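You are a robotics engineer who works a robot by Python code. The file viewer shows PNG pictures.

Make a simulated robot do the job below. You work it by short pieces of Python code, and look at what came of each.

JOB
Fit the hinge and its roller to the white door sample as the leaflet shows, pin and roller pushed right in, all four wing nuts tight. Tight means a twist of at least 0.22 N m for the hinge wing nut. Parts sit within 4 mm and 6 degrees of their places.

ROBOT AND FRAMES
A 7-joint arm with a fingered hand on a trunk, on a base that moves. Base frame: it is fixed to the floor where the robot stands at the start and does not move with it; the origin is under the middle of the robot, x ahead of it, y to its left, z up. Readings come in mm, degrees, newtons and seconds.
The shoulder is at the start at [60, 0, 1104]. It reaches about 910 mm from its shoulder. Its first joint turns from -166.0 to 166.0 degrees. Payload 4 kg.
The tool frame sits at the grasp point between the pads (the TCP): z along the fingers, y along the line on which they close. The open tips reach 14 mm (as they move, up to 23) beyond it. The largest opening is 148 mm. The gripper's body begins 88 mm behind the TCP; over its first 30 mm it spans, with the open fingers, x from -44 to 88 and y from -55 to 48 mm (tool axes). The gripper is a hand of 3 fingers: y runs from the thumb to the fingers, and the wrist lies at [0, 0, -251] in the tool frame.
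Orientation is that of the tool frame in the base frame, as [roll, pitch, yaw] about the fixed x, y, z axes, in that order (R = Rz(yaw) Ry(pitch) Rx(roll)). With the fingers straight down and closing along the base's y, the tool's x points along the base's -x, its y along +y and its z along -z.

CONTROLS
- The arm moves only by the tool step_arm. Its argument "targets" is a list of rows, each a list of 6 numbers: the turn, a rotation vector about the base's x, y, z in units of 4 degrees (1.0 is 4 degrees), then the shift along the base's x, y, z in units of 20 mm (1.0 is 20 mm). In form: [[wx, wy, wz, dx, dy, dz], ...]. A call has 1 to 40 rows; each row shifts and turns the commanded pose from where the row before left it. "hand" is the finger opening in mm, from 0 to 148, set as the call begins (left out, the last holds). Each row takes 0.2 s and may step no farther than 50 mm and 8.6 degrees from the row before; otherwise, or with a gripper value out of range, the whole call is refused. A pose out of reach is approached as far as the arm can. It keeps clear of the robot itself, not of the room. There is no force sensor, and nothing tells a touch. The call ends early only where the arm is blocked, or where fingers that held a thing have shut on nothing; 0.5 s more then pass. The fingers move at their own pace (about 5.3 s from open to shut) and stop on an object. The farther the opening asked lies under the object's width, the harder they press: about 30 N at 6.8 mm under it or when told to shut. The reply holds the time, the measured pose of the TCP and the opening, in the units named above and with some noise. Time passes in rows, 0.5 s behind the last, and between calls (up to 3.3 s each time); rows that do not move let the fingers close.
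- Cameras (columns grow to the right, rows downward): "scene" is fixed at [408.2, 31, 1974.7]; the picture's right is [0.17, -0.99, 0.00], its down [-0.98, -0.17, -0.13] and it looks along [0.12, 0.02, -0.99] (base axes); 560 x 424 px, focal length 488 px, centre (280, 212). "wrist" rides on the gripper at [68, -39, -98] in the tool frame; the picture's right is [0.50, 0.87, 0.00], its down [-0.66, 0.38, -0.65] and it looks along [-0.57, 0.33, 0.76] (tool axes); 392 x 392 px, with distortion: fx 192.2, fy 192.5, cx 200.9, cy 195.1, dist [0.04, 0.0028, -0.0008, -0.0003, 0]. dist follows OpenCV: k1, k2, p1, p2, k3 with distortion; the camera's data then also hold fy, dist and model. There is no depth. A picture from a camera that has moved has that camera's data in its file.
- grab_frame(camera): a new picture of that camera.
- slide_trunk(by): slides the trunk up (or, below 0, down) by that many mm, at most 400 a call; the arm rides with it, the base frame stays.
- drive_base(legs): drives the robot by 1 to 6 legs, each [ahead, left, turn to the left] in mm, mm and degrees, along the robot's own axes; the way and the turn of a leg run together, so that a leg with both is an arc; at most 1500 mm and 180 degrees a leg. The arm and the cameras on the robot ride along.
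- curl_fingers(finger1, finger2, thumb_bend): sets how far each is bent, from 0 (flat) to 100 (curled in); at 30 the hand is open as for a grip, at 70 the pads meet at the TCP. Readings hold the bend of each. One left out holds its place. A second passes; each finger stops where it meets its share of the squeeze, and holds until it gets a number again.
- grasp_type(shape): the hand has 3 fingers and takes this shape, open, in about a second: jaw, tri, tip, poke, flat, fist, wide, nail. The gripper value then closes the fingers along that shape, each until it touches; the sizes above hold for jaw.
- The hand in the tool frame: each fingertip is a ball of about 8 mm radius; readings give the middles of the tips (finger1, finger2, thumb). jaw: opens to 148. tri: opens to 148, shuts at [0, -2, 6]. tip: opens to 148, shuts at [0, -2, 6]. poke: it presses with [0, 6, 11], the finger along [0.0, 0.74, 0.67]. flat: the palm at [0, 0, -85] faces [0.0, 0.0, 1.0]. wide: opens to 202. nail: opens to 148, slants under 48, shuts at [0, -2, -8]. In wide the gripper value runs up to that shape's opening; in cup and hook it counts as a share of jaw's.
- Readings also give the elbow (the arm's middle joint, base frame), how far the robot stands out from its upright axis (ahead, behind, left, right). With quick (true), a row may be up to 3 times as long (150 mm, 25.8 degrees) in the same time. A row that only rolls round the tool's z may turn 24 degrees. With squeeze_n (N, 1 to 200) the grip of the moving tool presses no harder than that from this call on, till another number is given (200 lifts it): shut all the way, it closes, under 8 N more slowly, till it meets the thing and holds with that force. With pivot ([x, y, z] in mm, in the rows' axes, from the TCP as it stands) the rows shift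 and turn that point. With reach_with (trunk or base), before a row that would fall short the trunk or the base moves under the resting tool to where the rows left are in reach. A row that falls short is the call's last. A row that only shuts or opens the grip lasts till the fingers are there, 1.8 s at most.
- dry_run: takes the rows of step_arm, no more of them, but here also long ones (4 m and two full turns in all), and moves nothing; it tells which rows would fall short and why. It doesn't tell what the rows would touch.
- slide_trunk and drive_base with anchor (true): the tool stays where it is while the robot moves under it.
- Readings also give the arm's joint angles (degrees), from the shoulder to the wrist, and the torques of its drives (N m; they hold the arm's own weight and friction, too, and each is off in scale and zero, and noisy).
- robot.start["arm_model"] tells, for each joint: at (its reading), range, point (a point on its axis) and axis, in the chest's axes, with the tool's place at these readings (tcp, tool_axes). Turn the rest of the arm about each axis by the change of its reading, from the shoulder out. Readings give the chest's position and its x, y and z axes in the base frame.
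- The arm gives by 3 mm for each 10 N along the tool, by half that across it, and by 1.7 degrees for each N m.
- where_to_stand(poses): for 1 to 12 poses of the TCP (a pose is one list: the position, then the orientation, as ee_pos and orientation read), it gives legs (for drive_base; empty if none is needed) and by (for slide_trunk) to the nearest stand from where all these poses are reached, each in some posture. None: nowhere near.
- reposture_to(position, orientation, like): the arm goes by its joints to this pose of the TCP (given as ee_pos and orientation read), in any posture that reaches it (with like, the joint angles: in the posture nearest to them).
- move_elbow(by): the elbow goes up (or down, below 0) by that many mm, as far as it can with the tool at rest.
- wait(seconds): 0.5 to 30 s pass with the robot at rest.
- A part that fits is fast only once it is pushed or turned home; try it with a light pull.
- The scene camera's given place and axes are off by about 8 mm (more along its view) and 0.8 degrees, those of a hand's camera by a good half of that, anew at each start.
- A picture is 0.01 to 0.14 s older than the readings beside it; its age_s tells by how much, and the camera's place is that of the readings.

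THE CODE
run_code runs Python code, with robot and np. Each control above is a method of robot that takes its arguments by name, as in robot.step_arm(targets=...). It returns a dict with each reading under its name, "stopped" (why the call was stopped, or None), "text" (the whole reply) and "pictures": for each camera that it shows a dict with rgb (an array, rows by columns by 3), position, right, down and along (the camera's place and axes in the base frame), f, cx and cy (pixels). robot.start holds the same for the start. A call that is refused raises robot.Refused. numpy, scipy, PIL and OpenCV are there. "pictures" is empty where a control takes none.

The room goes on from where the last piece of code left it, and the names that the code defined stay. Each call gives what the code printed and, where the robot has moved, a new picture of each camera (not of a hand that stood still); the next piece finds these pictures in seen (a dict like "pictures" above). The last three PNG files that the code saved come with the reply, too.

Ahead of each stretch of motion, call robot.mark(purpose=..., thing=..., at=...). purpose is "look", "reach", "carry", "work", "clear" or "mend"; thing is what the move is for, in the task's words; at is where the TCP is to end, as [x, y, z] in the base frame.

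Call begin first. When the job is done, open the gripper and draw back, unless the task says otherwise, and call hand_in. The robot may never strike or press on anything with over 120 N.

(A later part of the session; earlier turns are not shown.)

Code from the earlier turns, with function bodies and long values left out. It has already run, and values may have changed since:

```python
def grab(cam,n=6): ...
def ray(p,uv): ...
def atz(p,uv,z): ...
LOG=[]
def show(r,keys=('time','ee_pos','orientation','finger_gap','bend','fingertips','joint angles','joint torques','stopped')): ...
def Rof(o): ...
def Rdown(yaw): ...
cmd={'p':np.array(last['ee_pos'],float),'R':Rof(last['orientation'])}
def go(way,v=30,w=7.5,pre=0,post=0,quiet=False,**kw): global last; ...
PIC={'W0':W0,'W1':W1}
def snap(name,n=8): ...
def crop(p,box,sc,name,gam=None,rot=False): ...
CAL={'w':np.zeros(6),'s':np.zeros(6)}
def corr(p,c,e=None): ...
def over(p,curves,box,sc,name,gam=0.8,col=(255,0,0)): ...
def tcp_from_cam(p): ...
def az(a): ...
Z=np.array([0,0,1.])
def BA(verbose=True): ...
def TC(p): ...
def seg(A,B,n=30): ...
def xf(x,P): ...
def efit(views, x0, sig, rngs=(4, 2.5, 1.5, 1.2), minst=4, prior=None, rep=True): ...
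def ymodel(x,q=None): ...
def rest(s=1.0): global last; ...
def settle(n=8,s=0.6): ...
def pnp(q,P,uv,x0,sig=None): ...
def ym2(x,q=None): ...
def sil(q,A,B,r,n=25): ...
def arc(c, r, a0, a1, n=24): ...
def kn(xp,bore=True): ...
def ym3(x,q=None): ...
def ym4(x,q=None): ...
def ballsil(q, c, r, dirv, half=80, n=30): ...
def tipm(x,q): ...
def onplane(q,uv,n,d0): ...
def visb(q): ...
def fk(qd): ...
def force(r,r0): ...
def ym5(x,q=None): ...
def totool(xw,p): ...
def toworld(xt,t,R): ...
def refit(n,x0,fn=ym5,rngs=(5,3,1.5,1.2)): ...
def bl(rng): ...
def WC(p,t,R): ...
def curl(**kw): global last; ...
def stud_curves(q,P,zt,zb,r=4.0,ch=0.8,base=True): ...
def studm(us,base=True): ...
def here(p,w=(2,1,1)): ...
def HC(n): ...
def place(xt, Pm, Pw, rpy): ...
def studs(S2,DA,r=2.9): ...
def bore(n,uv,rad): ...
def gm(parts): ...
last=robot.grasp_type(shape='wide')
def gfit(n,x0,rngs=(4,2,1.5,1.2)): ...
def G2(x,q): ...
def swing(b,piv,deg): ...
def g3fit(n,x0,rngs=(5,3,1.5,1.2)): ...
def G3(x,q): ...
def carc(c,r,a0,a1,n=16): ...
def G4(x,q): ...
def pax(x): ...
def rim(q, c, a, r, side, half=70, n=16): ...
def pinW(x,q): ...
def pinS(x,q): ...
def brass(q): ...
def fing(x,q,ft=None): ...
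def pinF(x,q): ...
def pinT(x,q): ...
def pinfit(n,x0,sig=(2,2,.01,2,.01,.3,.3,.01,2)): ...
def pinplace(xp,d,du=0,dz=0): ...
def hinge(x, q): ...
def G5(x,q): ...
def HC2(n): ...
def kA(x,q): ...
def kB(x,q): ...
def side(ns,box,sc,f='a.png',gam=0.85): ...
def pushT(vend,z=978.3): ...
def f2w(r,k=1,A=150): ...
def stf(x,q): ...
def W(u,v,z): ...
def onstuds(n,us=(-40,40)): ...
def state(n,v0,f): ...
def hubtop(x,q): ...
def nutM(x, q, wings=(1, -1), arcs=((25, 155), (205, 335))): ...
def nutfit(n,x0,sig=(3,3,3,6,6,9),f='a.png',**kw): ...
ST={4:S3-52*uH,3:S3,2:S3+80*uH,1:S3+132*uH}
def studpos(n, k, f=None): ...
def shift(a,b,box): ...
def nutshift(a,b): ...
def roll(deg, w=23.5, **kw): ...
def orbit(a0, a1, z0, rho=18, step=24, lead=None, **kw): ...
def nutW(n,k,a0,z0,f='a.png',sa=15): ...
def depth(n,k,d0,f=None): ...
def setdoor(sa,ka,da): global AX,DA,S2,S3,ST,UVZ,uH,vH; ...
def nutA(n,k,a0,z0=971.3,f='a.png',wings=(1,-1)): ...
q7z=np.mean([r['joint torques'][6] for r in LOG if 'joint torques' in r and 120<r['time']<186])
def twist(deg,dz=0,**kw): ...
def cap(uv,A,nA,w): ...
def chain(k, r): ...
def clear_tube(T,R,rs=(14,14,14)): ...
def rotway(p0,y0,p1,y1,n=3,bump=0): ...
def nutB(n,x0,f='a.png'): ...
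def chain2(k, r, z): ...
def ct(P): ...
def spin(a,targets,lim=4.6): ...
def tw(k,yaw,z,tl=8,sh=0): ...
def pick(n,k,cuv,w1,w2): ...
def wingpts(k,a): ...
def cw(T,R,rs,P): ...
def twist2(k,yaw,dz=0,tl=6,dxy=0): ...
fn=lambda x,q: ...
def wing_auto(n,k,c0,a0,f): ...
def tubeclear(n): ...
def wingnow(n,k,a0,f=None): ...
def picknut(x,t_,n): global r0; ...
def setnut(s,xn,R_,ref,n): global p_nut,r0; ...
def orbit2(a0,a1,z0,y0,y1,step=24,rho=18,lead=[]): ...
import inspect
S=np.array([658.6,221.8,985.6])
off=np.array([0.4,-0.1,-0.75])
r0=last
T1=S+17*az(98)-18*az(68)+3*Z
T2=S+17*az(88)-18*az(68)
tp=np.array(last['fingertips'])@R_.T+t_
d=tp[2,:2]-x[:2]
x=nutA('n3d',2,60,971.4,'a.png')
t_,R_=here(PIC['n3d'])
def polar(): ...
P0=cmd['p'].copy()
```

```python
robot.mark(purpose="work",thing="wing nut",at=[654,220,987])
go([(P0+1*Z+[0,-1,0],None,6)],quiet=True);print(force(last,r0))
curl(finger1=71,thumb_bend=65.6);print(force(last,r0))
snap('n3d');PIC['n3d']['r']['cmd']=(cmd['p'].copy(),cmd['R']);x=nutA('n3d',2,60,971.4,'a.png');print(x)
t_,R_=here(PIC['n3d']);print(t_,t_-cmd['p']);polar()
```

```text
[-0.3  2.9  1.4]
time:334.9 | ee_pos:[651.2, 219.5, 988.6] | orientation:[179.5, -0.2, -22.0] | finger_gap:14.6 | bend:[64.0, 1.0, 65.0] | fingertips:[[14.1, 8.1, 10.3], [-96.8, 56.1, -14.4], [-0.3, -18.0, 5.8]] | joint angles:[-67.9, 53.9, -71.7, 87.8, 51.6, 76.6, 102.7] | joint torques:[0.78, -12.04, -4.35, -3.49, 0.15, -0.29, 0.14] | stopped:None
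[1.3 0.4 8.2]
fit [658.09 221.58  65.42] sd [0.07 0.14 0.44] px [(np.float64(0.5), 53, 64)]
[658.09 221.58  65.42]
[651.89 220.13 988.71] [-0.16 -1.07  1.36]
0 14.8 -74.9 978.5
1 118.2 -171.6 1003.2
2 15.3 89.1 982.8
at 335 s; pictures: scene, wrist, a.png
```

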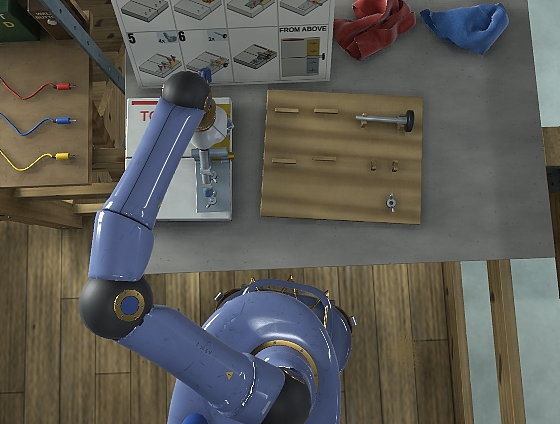

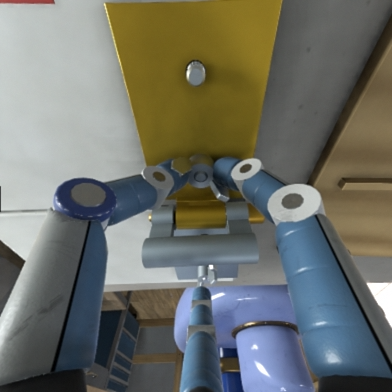

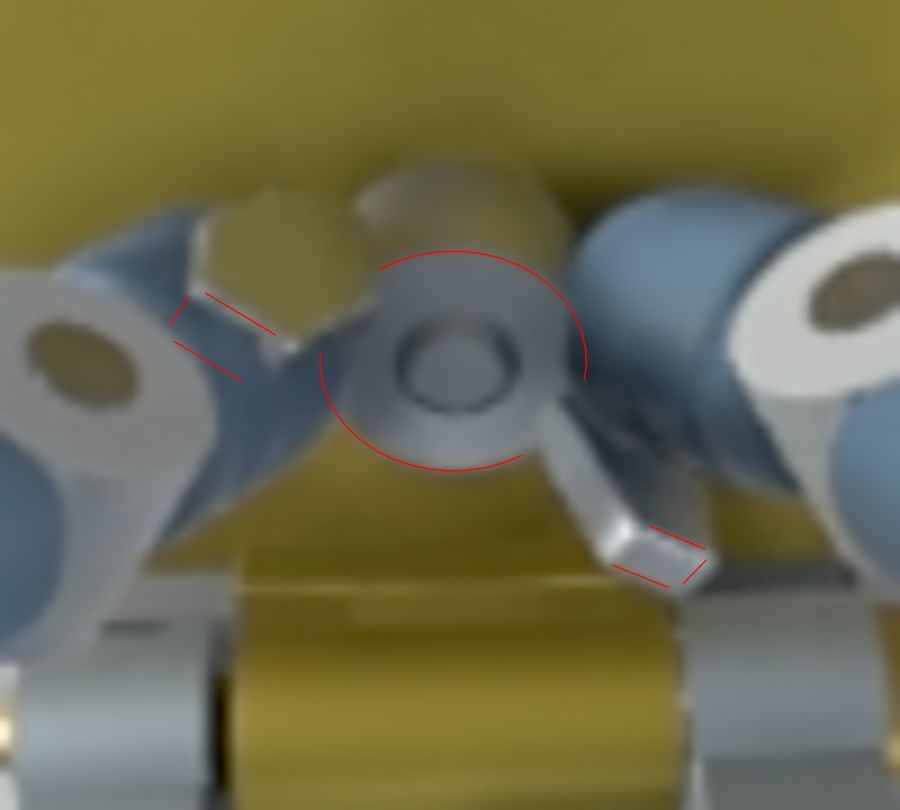

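```python
S=np.array([658.4,221.6,985.6])
def piv(deg,dz=0,dxy=0,quiet=True):
    Rz=Rof([0,0,-deg]);c=S-off*[1,1,0];d=cmd['p']-c
    go([(c+Rz@d+dz*Z+dxy,Rz@cmd['R'],3,5)],quiet=True)
    tq=last['joint torques'][6]-q7z;print('yaw',last['orientation'][2],'torque',round(tq,3),force(last,r0),last['fingertips'],np.array(last['ee_pos'])-cmd['p'],last['stopped']);return tq
tq=piv(10,0.7)
if tq<0.36: tq=piv(8)
snap('n3e');x=nutA('n3e',2,52,971.4,'a.png');print(x)
t_,R_=here(PIC['n3e']);print(t_,t_-cmd['p']);polar()
```

```text
yaw -31.5 torque 0.312 [-1.3  1.7  4.5] [[15.0, 8.7, 9.7], [-96.8, 56.1, -14.4], [0.0, -16.0, 6.2]] [-1.65  0.46  0.45] None
yaw -39.3 torque 0.402 [-2.2  3.4  8. ] [[17.0, 6.7, 10.9], [-96.8, 56.1, -14.4], [0.2, -18.1, 7.2]] [-3.09 -0.06  1.15] None
fit [659.54 221.47  55.83] sd [0.07 0.12 0.38] px [(np.float64(0.41), 53, 64)]
[659.54 221.47  55.83]
[651.13 223.39 989.49] [-1.06  0.32  1.44]
0 14.1 -88.1 978.7
1 120.5 170.5 1004.0
2 16.1 78.5 982.2
at 337 s; pictures: scene, wrist, a.png
```

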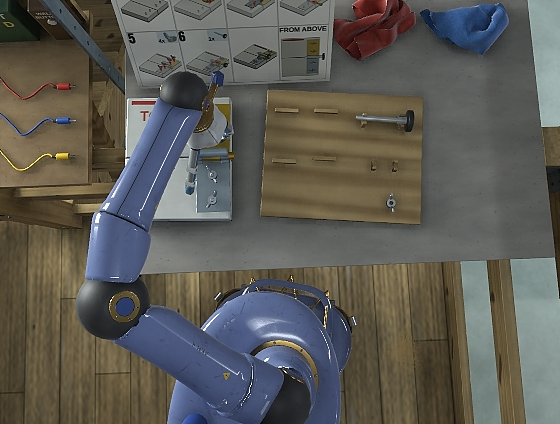

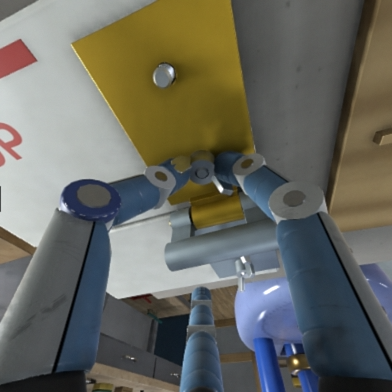

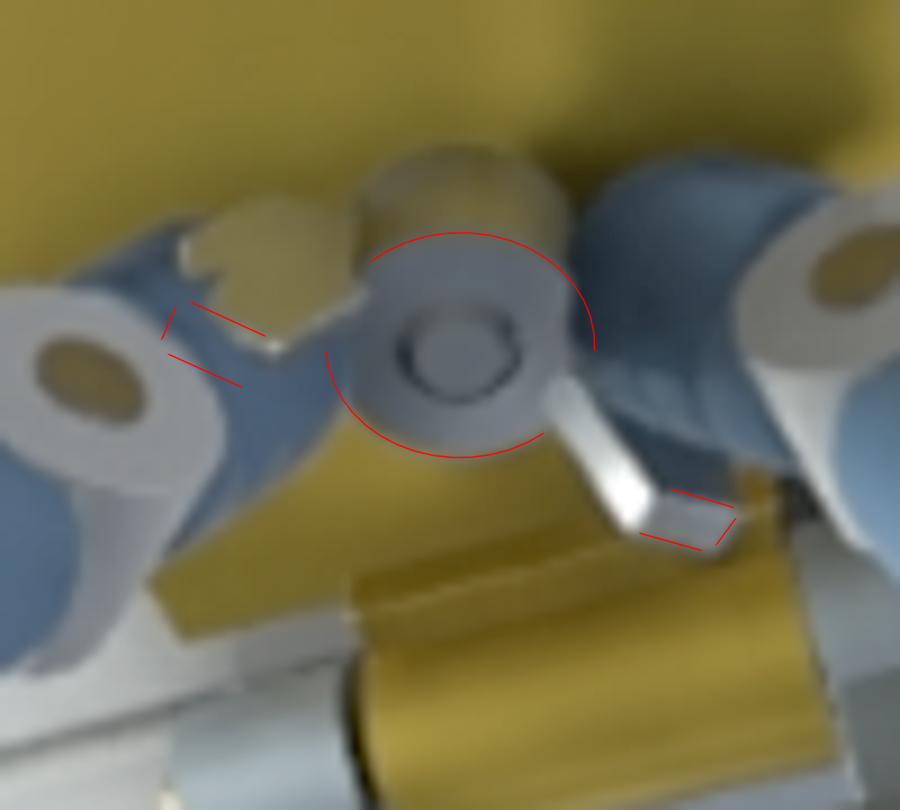

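```python
tq=piv(8,2.8)
snap('n3f');x=nutA('n3f',2,46,971.4,'a.png');print(x)
t_,R_=here(PIC['n3f']);print(t_,t_-cmd['p']);polar()
```

```text
yaw -46.9 torque 0.342 [-2.3  5.1  1.9] [[17.7, 6.6, 10.7], [-96.8, 56.1, -14.4], [0.2, -18.1, 7.2]] [-2.23  1.64 -2.15] None
fit [658.87 221.54  48.51] sd [0.08 0.11 0.41] px [(np.float64(0.35), 50, 64)]
[658.87 221.54  48.51]
[650.78 224.72 989.84] [-1.66  0.86 -1.01]
0 14.4 -93.5 979.3
1 120.5 162.7 1004.4
2 16.2 71.1 982.5
at 338 s; pictures: scene, wrist, a.png
```

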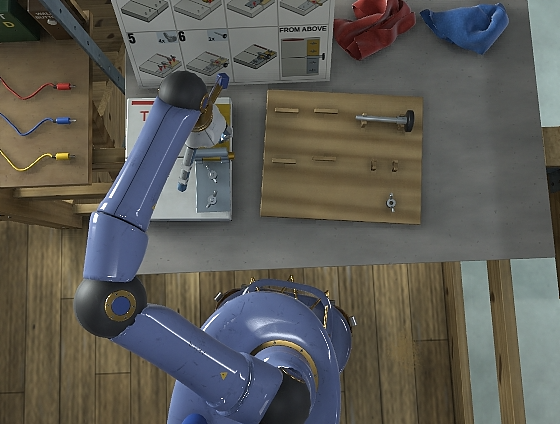

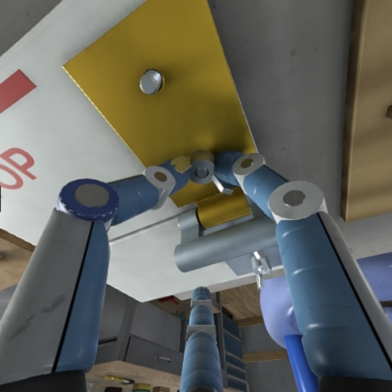

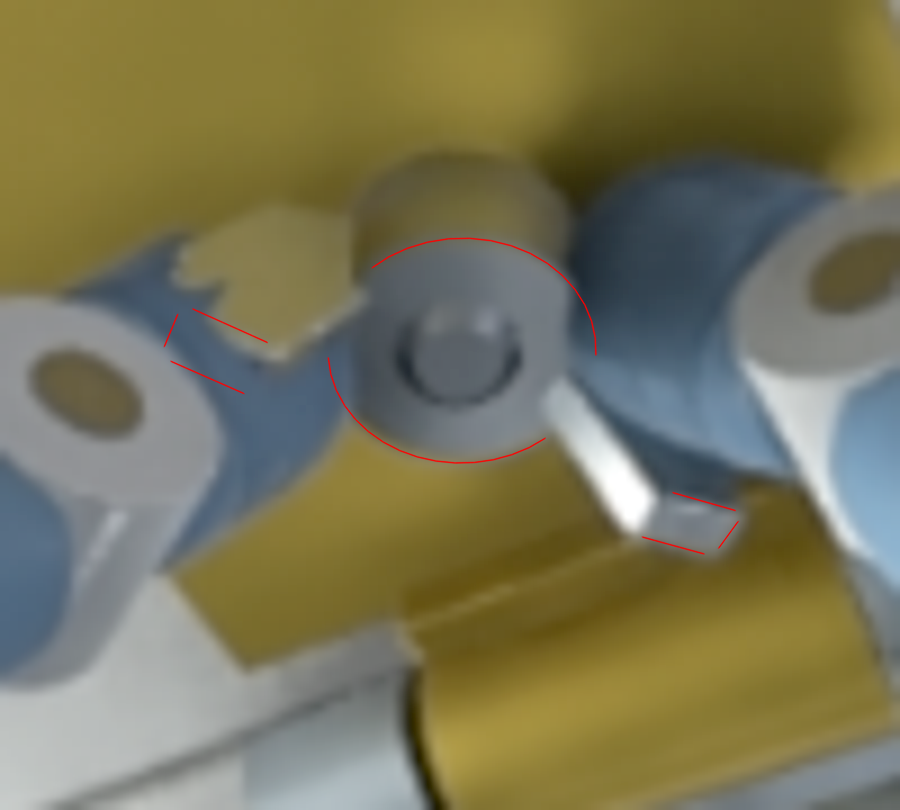

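```python
Rz=Rof([0,0,-10]);print(clear_tube(S*[1,1,0]+Rz@(t_-S*[1,1,0])+[1.5,-1.5,0],Rz@R_,(18,112,18)))
tq=piv(10,0.3,np.array([1,-1.,0])*0)
snap('n3g');x=nutA('n3g',2,40,971.4,'a.png');print(x)
t_,R_=here(PIC['n3g']);print(t_,t_-cmd['p']);polar()
```

```text
[10.93 41.03 37.67]
yaw -57.0 torque 0.412 [-5.6  6.   2.2] [[18.2, 6.0, 11.1], [-96.8, 56.1, -14.4], [-0.3, -17.7, 4.0]] [-3.39  1.61 -2.45] None
fit [659.17 220.9   41.65] sd [0.09 0.1  0.4 ] px [(np.float64(0.3), 50, 64)]
[659.17 220.9   41.65]
[651.13 225.71 990.33] [-1.77  0.92 -0.82]
0 14.2 -103.4 979.3
1 121.1 152.8 1005.7
2 16.1 65.9 986.1
at 338 s; pictures: scene, wrist, a.png
```

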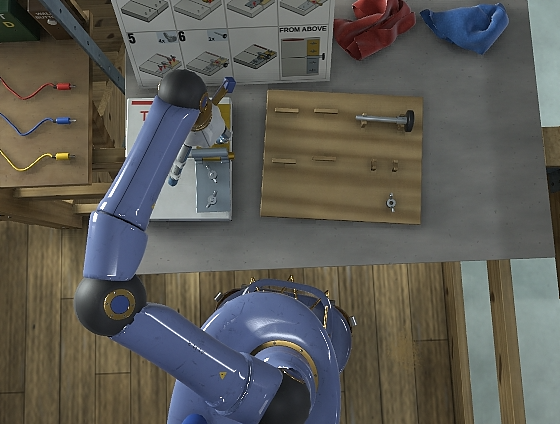

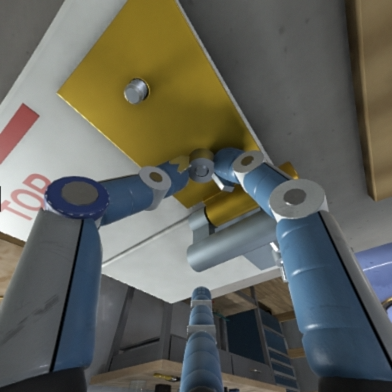

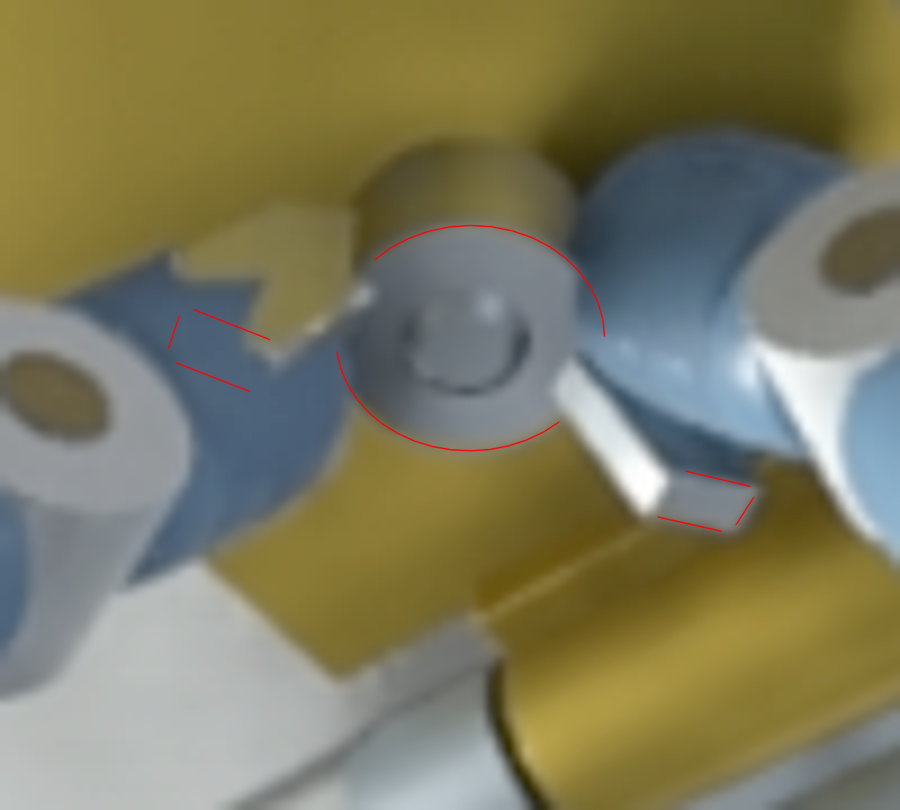

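```python
tq=piv(6,0.3,np.array([-0.8,0.5,0]))
snap('n3h');x=nutA('n3h',2,38,971.4,'a.png');print(x)
t_,R_=here(PIC['n3h']);print(t_,t_-cmd['p']);polar()
```

```text
yaw -63.0 torque 0.442 [-6.6  3.9  2.6] [[19.1, 4.8, 11.7], [-98.2, 55.7, -14.5], [-0.8, -19.2, 4.4]] [-3.24  1.89 -1.75] None
fit [659.1  221.5   36.92] sd [0.08 0.08 0.4 ] px [(np.float64(0.24), 51, 64)]
[659.1  221.5   36.92]
[650.3  227.04 990.66] [-2.14  1.23 -0.79]
0 14.4 -108.2 979.0
1 123.2 146.6 1005.9
2 16.9 62.2 986.1
at 339 s; pictures: scene, wrist, a.png
```

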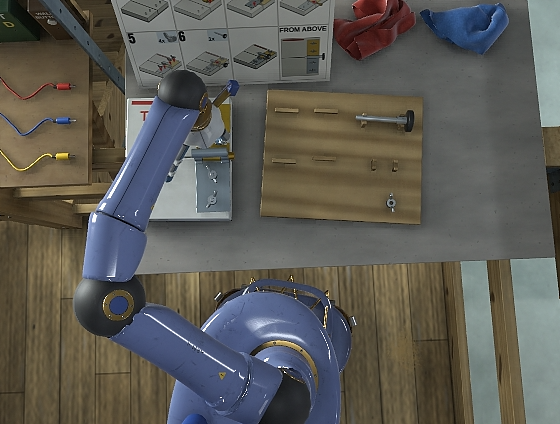

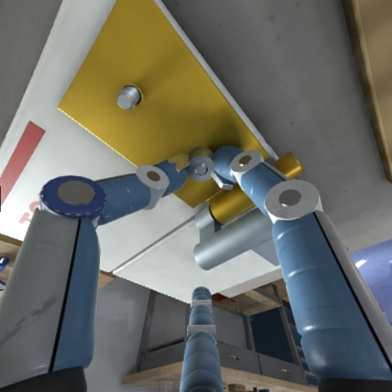

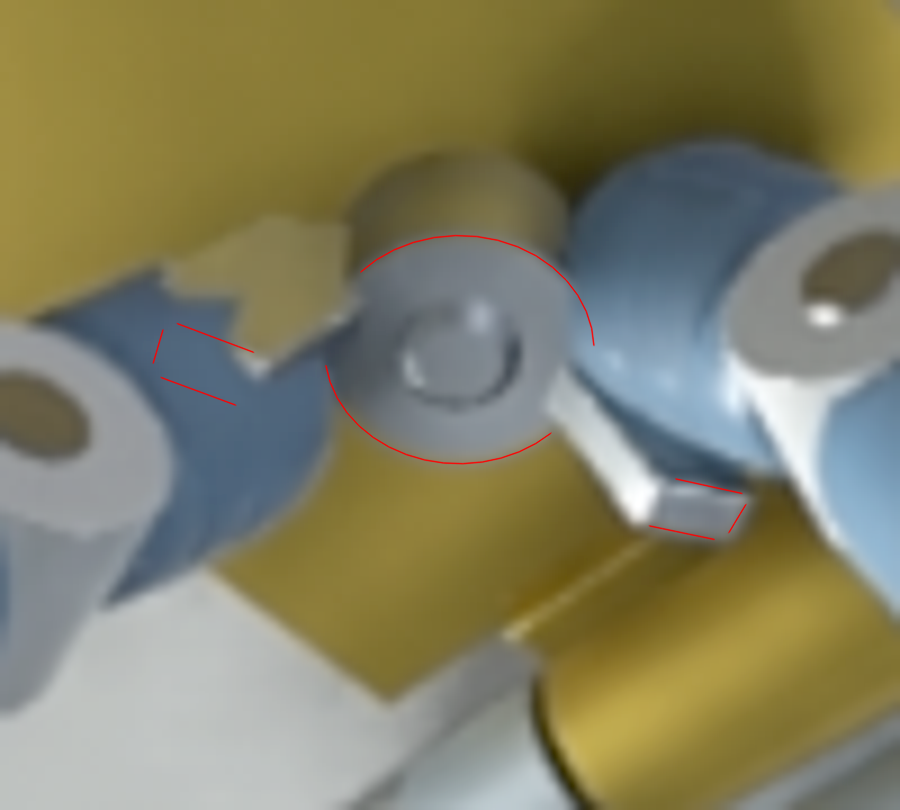

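```python
robot.mark(purpose="clear",thing="wing nut",at=[653,224,1042])
piv(-18,-1.5,np.array([0.8,-0.3,0]))
curl(finger1=60,thumb_bend=61);print(force(last,r0))
snap('n3i');PIC['n3i']['r']['cmd']=(cmd['p'].copy(),cmd['R']);x=nutA('n3i',2,38,971.4,'a.png');print(x)
t_,R_=here(PIC['n3i']);print(t_,t_-cmd['p']);polar()
print([clear_tube(t_+h*Z,R_,(27,112,25)) for h in (0,10,20,30,50)])
```

```text
yaw -45.9 torque 0.142 [-1.7 -0.   6.8] [[12.2, 7.8, 11.8], [-98.2, 55.7, -14.5], [0.6, -21.0, 3.5]] [-0.25 -1.49  1.45] None
time:342.1 | ee_pos:[653.0, 221.8, 990.5] | orientation:[179.8, 0.0, -46.1] | finger_gap:24.6 | bend:[61.0, 1.0, 61.0] | fingertips:[[17.8, 12.3, 11.0], [-98.2, 55.7, -14.5], [0.6, -22.3, 3.7]] | joint angles:[-68.6, 56.9, -75.5, 87.0, 55.5, 79.7, 125.2] | joint torques:[1.47, -12.32, -5.23, -1.49, -0.59, 0.01, 0.06] | stopped:None
[3.1 3.1 7.7]
fit [657.41 221.04  36.99] sd [0.08 0.07 0.29] px [(np.float64(0.25), 63, 64)]
[657.41 221.04  36.99]
[652.97 222.93 990.41] [ 0.72 -0.66  0.46]
0 19.5 -92.9 979.4
1 117.7 163.2 1005.1
2 20.8 54.5 986.6
[array([19.12, 43.65, 41.  ]), array([17.75, 51.77, 38.1 ]), array([17.17, 51.54, 36.69]), array([17.79, 51.87, 37.07]), array([26.28, 56.62, 42.92])]
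at 342 s; pictures: scene, wrist, a.png
```

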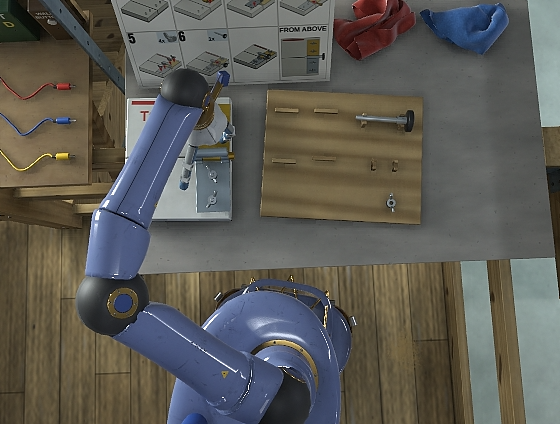

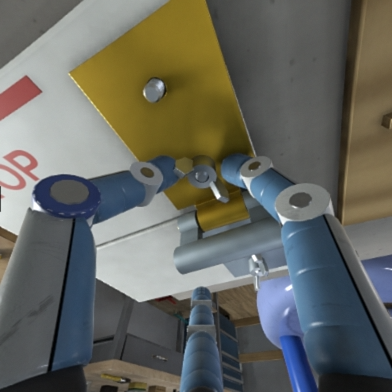

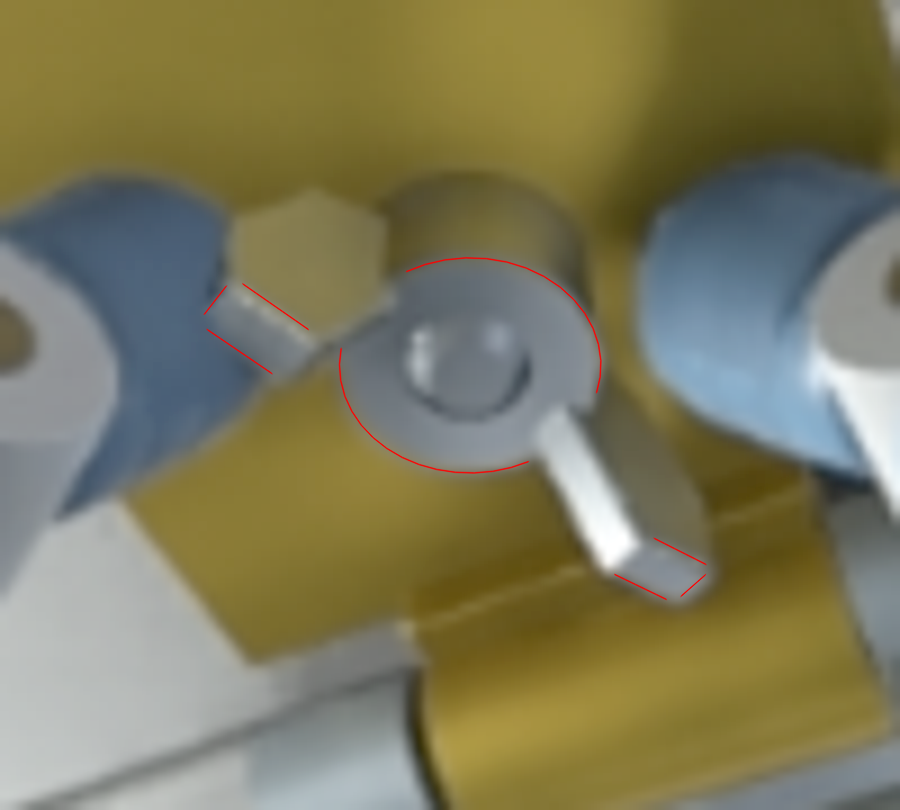

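```python
p=cmd['p'].copy()
go([(p+3*az(135)+4*Z,Rdown(-42),8),(p+4*az(135)+22*Z,Rdown(-39),10),(p+4*az(135)+54*Z,Rdown(-32),32)],quiet=True);show(last)
off=np.array([0.5,-0.4,-0.3])
G=np.array([591.8,-169.2,939.3+13.2+26])-off
robot.mark(purpose="reach",thing="wing nut",at=(G-26*Z).tolist())
p=cmd['p'].copy();M=G+[3,30,45]
go(rotway(p,-32,M,14,9,12)+[(G,Rdown(17),28)],post=1,hand=34,squeeze_n=6)
snap('n4a');x,t_=nutB('n4a',[591.8,-169.2,939.3,0,0,17])
```

```text
time:343.5 | ee_pos:[650.3, 224.1, 1043.6] | orientation:[179.9, 0.1, -32.5] | finger_gap:29.0 | bend:[60.0, 1.0, 61.0] | fingertips:[[23.1, 13.4, 5.7], [-98.2, 55.7, -14.5], [-0.7, -24.9, 5.3]] | joint angles:[-68.8, 51.1, -75.8, 83.4, 49.5, 83.4, 115.3] | joint torques:[0.63, -15.09, -6.44, -5.5, -0.09, 0.08, -0.13] | stopped:None
time:346.4 | ee_pos:[592.9, -171.1, 976.1] | orientation:[-179.8, 0.2, 16.5] | finger_gap:35.5 | bend:[61.0, 60.0, 60.0] | fingertips:[[20.8, 11.7, 4.7], [-22.0, 13.5, 5.3], [-0.9, -25.1, 4.9]] | joint angles:[-23.8, 37.3, -63.2, 106.9, 38.3, 60.7, 18.4] | joint torques:[0.0, -12.32, -4.85, -6.0, -0.07, -0.04, -0.08] | stopped:None
  err [ 1.6 -2.3 -2.7] [ 0.13  0.25 -0.5 ]
fit [ 591.28 -168.4   939.3     0.      0.     14.51] sd [0.08 0.06 0.01 0.01 0.01 0.3 ] px [(np.float64(0.16), 86, 88)]
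offset [ -1.88   1.91 -37.35] TCP-cmd [ 1.85 -1.51 -2.15]
at 346 s; pictures: scene, wrist, a.png
```

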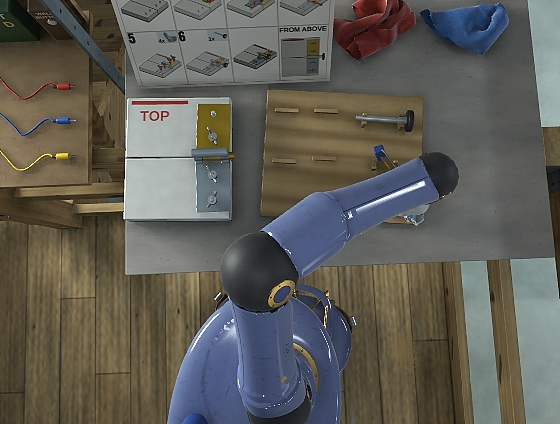

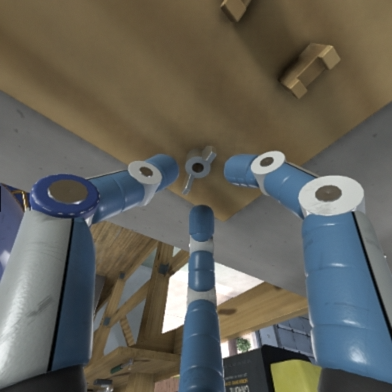

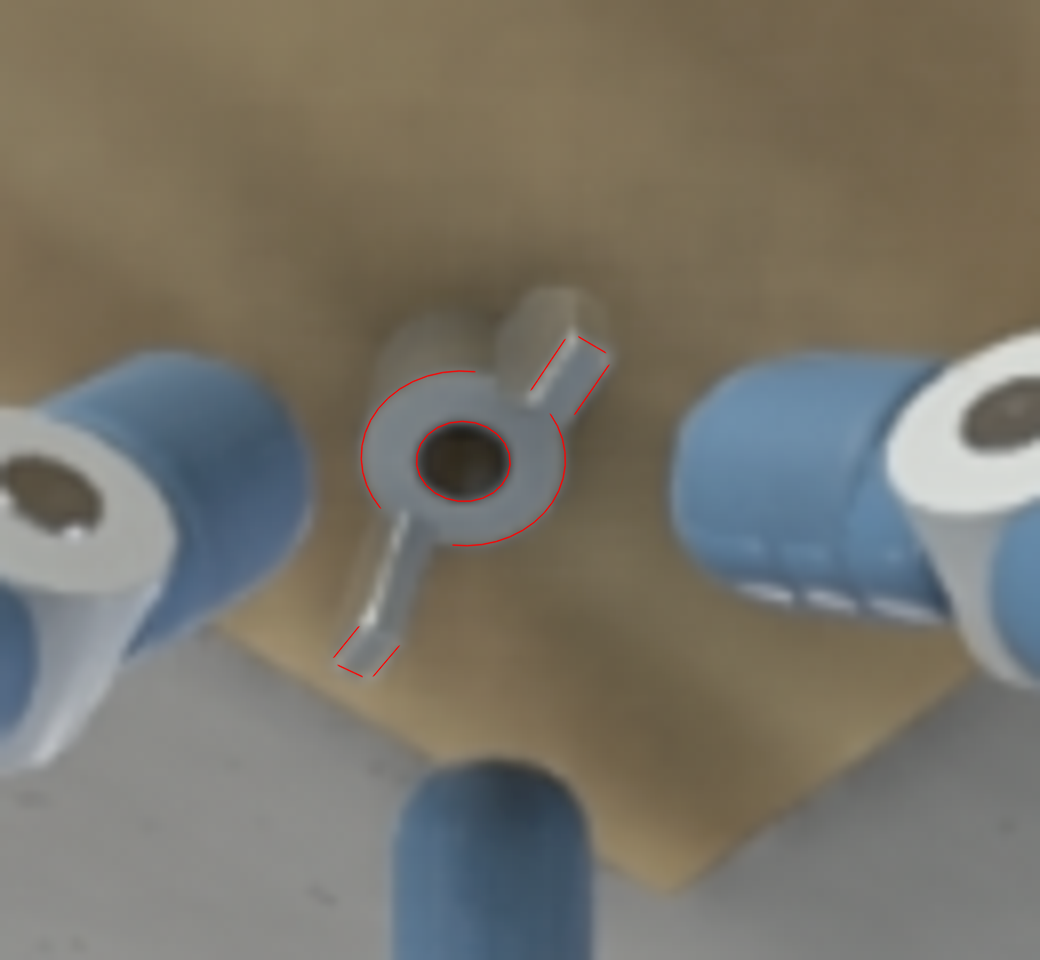

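```python
r=robot.grab_frame(camera='scene');print(r['text'][:600])
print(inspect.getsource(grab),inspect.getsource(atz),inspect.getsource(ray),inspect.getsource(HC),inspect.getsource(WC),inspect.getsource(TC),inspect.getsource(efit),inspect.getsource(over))
sc=grab('scene',10);PIC['sc5']=sc
crop(sc,(95,0,350,130),5,'a.png')
print([k for k in PIC])
```

```text
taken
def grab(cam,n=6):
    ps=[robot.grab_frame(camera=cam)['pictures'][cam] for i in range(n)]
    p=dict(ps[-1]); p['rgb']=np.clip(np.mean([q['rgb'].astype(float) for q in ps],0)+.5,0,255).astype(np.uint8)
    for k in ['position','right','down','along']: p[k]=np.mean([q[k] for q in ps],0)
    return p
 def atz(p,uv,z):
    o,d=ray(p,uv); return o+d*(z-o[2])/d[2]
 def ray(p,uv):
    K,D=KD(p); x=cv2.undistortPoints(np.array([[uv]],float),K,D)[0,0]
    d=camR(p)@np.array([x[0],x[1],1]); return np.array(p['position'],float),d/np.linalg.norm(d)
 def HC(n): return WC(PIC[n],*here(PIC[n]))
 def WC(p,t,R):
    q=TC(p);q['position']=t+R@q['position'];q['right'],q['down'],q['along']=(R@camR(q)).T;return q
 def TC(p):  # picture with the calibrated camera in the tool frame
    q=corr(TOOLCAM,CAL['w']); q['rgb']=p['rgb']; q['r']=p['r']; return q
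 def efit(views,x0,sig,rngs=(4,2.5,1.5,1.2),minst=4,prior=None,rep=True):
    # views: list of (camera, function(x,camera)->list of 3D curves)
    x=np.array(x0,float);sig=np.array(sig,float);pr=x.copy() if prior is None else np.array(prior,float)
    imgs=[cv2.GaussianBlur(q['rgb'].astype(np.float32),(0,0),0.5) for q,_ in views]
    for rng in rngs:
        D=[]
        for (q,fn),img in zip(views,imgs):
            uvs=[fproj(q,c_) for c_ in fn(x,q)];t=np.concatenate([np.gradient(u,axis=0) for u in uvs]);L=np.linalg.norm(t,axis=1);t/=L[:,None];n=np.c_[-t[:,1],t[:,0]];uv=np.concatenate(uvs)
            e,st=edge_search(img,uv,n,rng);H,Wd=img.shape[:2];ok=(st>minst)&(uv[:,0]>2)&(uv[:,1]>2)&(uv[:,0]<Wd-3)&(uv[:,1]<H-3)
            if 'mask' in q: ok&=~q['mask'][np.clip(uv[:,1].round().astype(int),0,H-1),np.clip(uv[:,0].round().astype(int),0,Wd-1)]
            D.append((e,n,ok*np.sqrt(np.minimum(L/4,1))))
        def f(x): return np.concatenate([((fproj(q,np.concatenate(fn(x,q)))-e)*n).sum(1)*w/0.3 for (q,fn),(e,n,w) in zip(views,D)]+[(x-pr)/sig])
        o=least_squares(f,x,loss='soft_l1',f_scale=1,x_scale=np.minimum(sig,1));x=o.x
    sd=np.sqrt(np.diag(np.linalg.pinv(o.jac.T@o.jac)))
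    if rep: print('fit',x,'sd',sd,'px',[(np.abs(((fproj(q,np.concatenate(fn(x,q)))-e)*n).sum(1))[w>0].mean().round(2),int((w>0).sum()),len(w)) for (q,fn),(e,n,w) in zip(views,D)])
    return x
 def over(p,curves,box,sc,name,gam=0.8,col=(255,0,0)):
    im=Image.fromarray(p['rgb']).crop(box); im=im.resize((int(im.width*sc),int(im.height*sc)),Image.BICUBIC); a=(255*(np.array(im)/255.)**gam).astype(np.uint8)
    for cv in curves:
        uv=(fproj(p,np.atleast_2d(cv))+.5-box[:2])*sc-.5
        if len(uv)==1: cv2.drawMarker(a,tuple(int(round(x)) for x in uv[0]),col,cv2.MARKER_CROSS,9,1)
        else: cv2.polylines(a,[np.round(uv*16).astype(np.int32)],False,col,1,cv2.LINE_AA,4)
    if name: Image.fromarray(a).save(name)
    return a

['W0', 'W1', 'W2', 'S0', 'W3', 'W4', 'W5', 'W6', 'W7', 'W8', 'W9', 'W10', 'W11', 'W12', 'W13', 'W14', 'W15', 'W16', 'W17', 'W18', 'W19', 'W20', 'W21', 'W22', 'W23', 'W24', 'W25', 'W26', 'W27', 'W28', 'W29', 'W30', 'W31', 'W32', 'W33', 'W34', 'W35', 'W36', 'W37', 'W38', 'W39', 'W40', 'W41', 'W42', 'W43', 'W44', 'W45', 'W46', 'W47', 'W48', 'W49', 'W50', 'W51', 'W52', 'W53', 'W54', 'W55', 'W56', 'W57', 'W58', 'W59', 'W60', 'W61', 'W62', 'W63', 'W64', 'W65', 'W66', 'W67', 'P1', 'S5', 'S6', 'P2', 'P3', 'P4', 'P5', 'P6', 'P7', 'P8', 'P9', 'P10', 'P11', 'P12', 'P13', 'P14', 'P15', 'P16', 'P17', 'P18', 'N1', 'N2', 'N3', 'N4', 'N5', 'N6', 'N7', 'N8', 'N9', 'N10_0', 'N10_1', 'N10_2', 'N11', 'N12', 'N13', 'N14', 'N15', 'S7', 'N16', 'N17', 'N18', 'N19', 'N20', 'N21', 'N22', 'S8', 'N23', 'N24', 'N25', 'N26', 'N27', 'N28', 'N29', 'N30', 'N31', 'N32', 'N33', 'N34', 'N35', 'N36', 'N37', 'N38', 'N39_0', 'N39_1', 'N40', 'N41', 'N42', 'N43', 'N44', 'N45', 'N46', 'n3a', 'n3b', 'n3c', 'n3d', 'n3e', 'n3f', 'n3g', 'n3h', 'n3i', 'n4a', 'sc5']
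at 346 s; pictures: a.png
```

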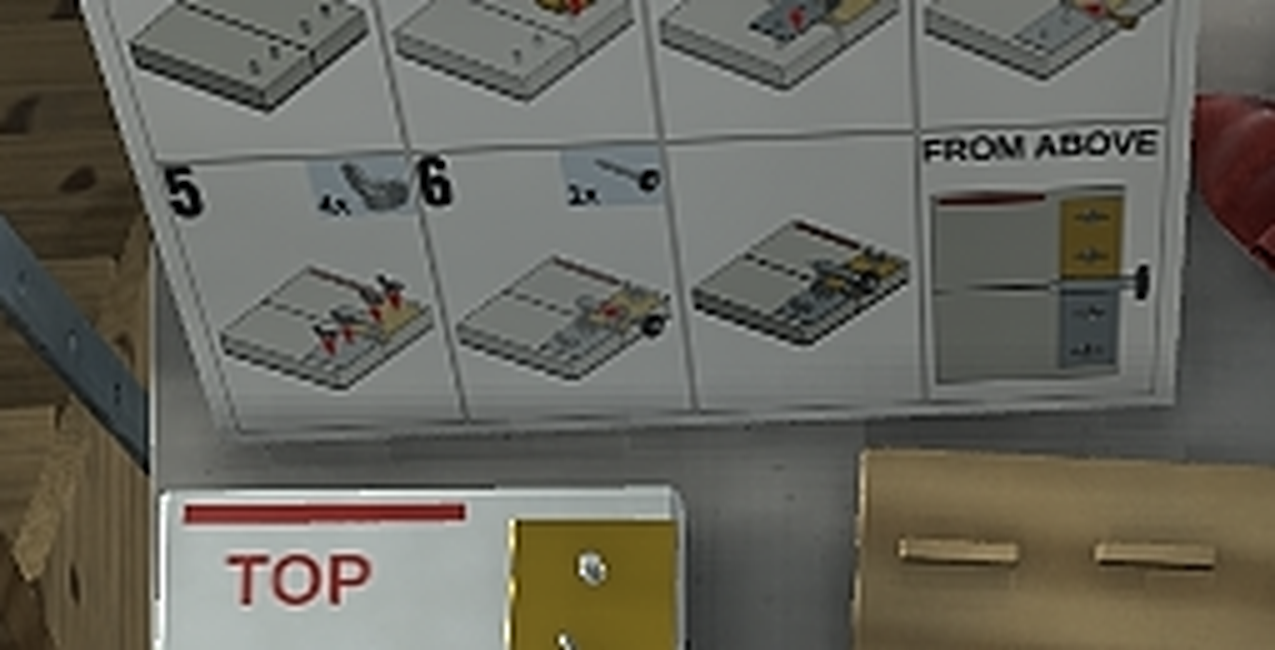

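```python
q=corr(sc,CAL['s'])
px=lambda X,Y:(95+(X+.5)/5-.5,(Y+.5)/5-.5)
for zb in (925,935):
    A=atz(q,px(224,440),zb);B=atz(q,px(1172,404),zb);e=(B-A)/np.linalg.norm(B-A)
    for P,uv in ((A,px(80,0)),(B,px(1203,0))):
        o,d=ray(q,uv);T=o+d*((P-o)@e)/(d@e);print(zb,P,T,np.degrees(np.arctan2(T[2]-zb,np.linalg.norm((T-P)[:2]))))
    nrm=np.cross(Z,e);print('dist s1',(A-ST[1])@nrm,nrm)
print(atz(q,px(590,566),985),ST[1])
p1=snap('n4a2');print(tcp_from_cam(p1)[0],tcp_from_cam(PIC['n4a'])[0],cmd['p'])
```

```text
925 [755.37 414.06 925.  ] [ 852.66  435.11 1109.56] 61.65911530502025
925 [844.7    1.31 925.  ] [ 931.88   20.18 1097.97] 62.71953482520076
dist s1 82.46898235854991 [ 0.98  0.21 -0.  ]
935 [752.04 410.35 935.  ] [ 848.39  431.2  1117.78] 61.65911530502019
935 [840.51   1.57 935.  ] [ 926.86   20.26 1106.31] 62.719534825200796
dist s1 78.4288067830154 [ 0.98  0.21 -0.  ]
[708.33 229.94 985.  ] [710.61 230.98 985.  ]
[ 594.21 -170.66  975.85] [ 594.21 -170.66  975.85] [ 591.3 -168.8  978.8]
at 346 s; pictures: none, as the robot has not moved
```

```python
D_=[]
for r in LOG:
    if 'fingertips' in r and r.get('shape')=='wide':
        for k in range(3):
            f=r['fingertips'][k];D_.append((round(np.hypot(f[0],f[1]),1),f[2],r['bend'][k],k))
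D_=sorted(set(D_));print([d for d in [(float(a),b,c,k) for a,b,c,k in D_] if 29<d[0]<90])
for r in LOG[-110:]:
    if 'cmd' in r and r['ee_pos'][1]<0: print(r['time'],np.array(r['ee_pos'])-r['cmd'][0],r['cmd'][0],r['trunk travel left (down, up)'])
print(LOG[-2]['trunk travel left (down, up)'])
print(shift('n4a','n4a2',(270,30,350,110)))
```

```text
[(29.6, 6.1, 58.0, 0), (30.6, 6.5, 58.0, 2), (30.8, 6.2, 58.0, 1), (38.3, 5.9, 53.0, 1), (47.7, 6.0, 49.0, 1), (47.8, 6.2, 49.0, 0), (48.7, 5.9, 48.0, 2)]
297.3 [ 0.9 -0.5 -2.1] [ 584.5 -126.   978.9] [-539.0, 51.0]
298.5 [ 0.14 -1.94 -0.84] [ 583.66 -125.46  953.64] [-539.0, 51.0]
299.7 [ 0.24 -1.64 -0.54] [ 583.66 -125.46  953.64] [-539.0, 51.0]
346.4 [ 1.6 -2.3 -2.7] [ 591.3 -168.8  978.8] [-539.0, 51.0]
[-539.0, 51.0]
[ 0.   -0.01]
at 346 s; pictures: none, as the robot has not moved
```

```python
xn=picknut(x,cmd['p']+[1.1,-1.5,-1.5],'n4b')
```

```text
[ 0.1 -0.3  0.8]
time:349.2 | ee_pos:[592.1, -168.7, 951.9] | orientation:[179.9, 0.3, 14.0] | finger_gap:15.9 | bend:[68.0, 67.0, 65.0] | fingertips:[[11.4, 6.9, 4.9], [-13.0, 8.4, 4.4], [0.3, -16.4, 6.1]] | joint angles:[-23.2, 39.2, -61.3, 108.9, 40.8, 57.6, 19.2] | joint torques:[0.67, -11.91, -4.32, -6.13, -0.03, 0.07, -0.09] | stopped:None
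  err [ 1.92 -1.8  -2.1 ] [-0.17  0.27 -0.51]
[ 0.1 -0.4  0.7]
fit [ -2.19  -1.03  13.69 181.61   0.4   -0.83] sd [0.51 0.3  0.58 0.62 0.56 0.43] px [(np.float64(0.35), 83, 88)]
at 349 s; pictures: scene, wrist, a.png
```

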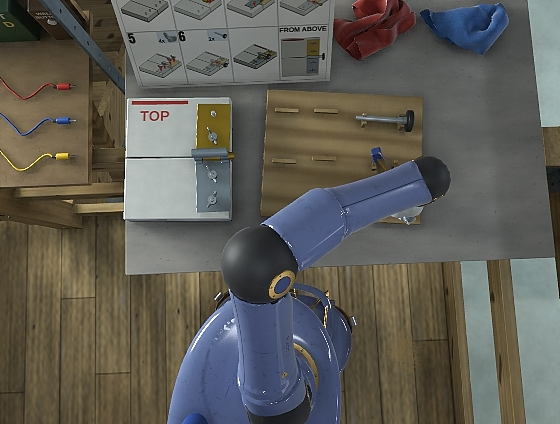

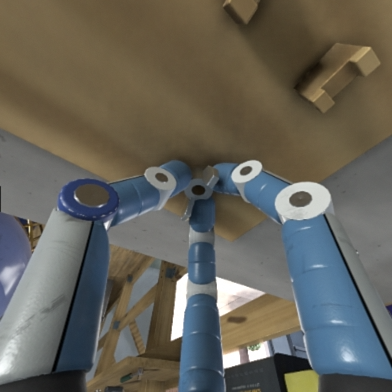

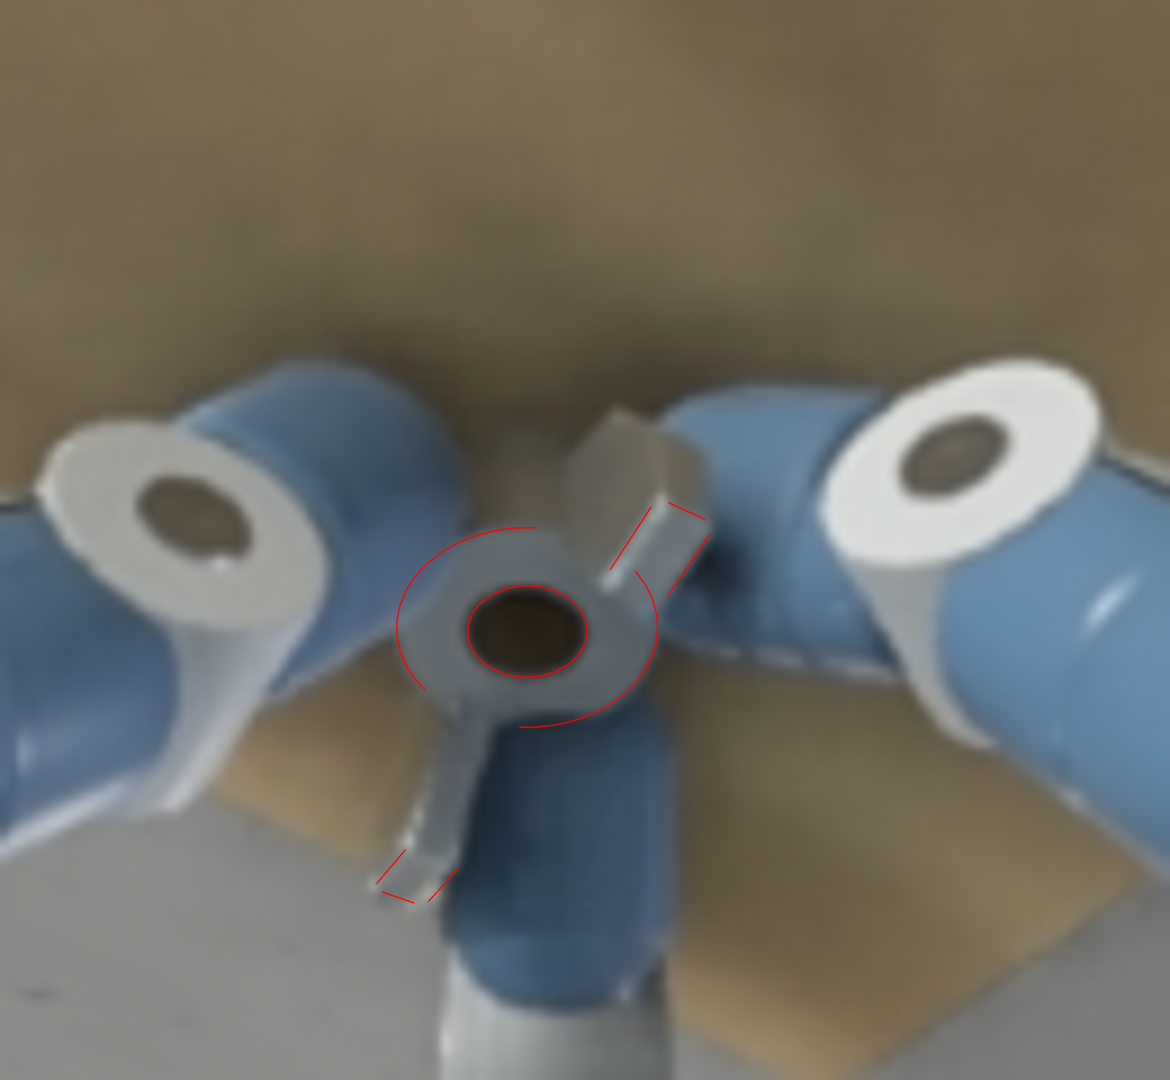

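```python
setdoor(np.array([658.5,221.6,985.]),2,10.2);print(ST)
off=np.array([0.5,-0.4,-0.5]);Y=116.5
G=ST[1]+33*Z-off-Rdown(Y)@np.r_[xn[:2],0]
robot.mark(purpose="carry",thing="wing nut",at=(G-24*Z).tolist())
p=cmd['p'].copy();A=p+[2,8,45];B=G+[-2,-25,22]
way=[(p+16*Z,None,8),(A,Rdown(20),16)]+rotway(A,20,B,110,11,25)+[(G,Rdown(Y),17)]
go(way,post=1)
snap('n4c');xn=nutfit('n4c',xn,(1,1,.7,3,3,5));print(nutshift('n4b','n4c'))
s,t_,R_=studpos('n4c',1,'b.png');print(s,t_+R_@s,t_-cmd['p'])
```

```text
{4: array([528.59, 198.22, 985.  ]), 3: array([579.76, 207.43, 985.  ]), 2: array([658.5, 221.6, 985. ]), 1: array([709.68, 230.81, 985.  ])}
time:353.2 | ee_pos:[708.4, 231.8, 1016.4] | orientation:[-179.9, 0.4, 116.1] | finger_gap:15.0 | bend:[67.0, 67.0, 65.0] | fingertips:[[12.1, 5.9, 6.1], [-13.1, 6.7, 5.8], [0.0, -16.6, 5.6]] | joint angles:[-44.8, 45.1, -37.3, 68.1, 25.9, 75.0, -16.8] | joint torques:[0.44, -17.71, -2.88, -7.32, 0.02, -0.05, -0.09] | stopped:None
  err [-0.72 -1.83 -2.1 ] [-0.4  -0.09 -0.4 ]
fit [ -1.22  -1.5   13.83 180.54   2.58  -1.63] sd [0.45 0.26 0.52 0.54 0.67 0.38] px [(np.float64(0.33), 82, 88)]
[[-0.31 -1.08]
 [ 0.39 -2.69]
 [ 2.83 -6.25]]
fit [1.89 0.2 ] sd [0.19 0.15] px [(np.float64(0.17), 33, 38)]
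[-1.49  1.99 32.36] [711.57 231.01 985.  ] [-0.04 -1.91 -1.15]
at 353 s; pictures: scene, wrist, a.png, b.png
```

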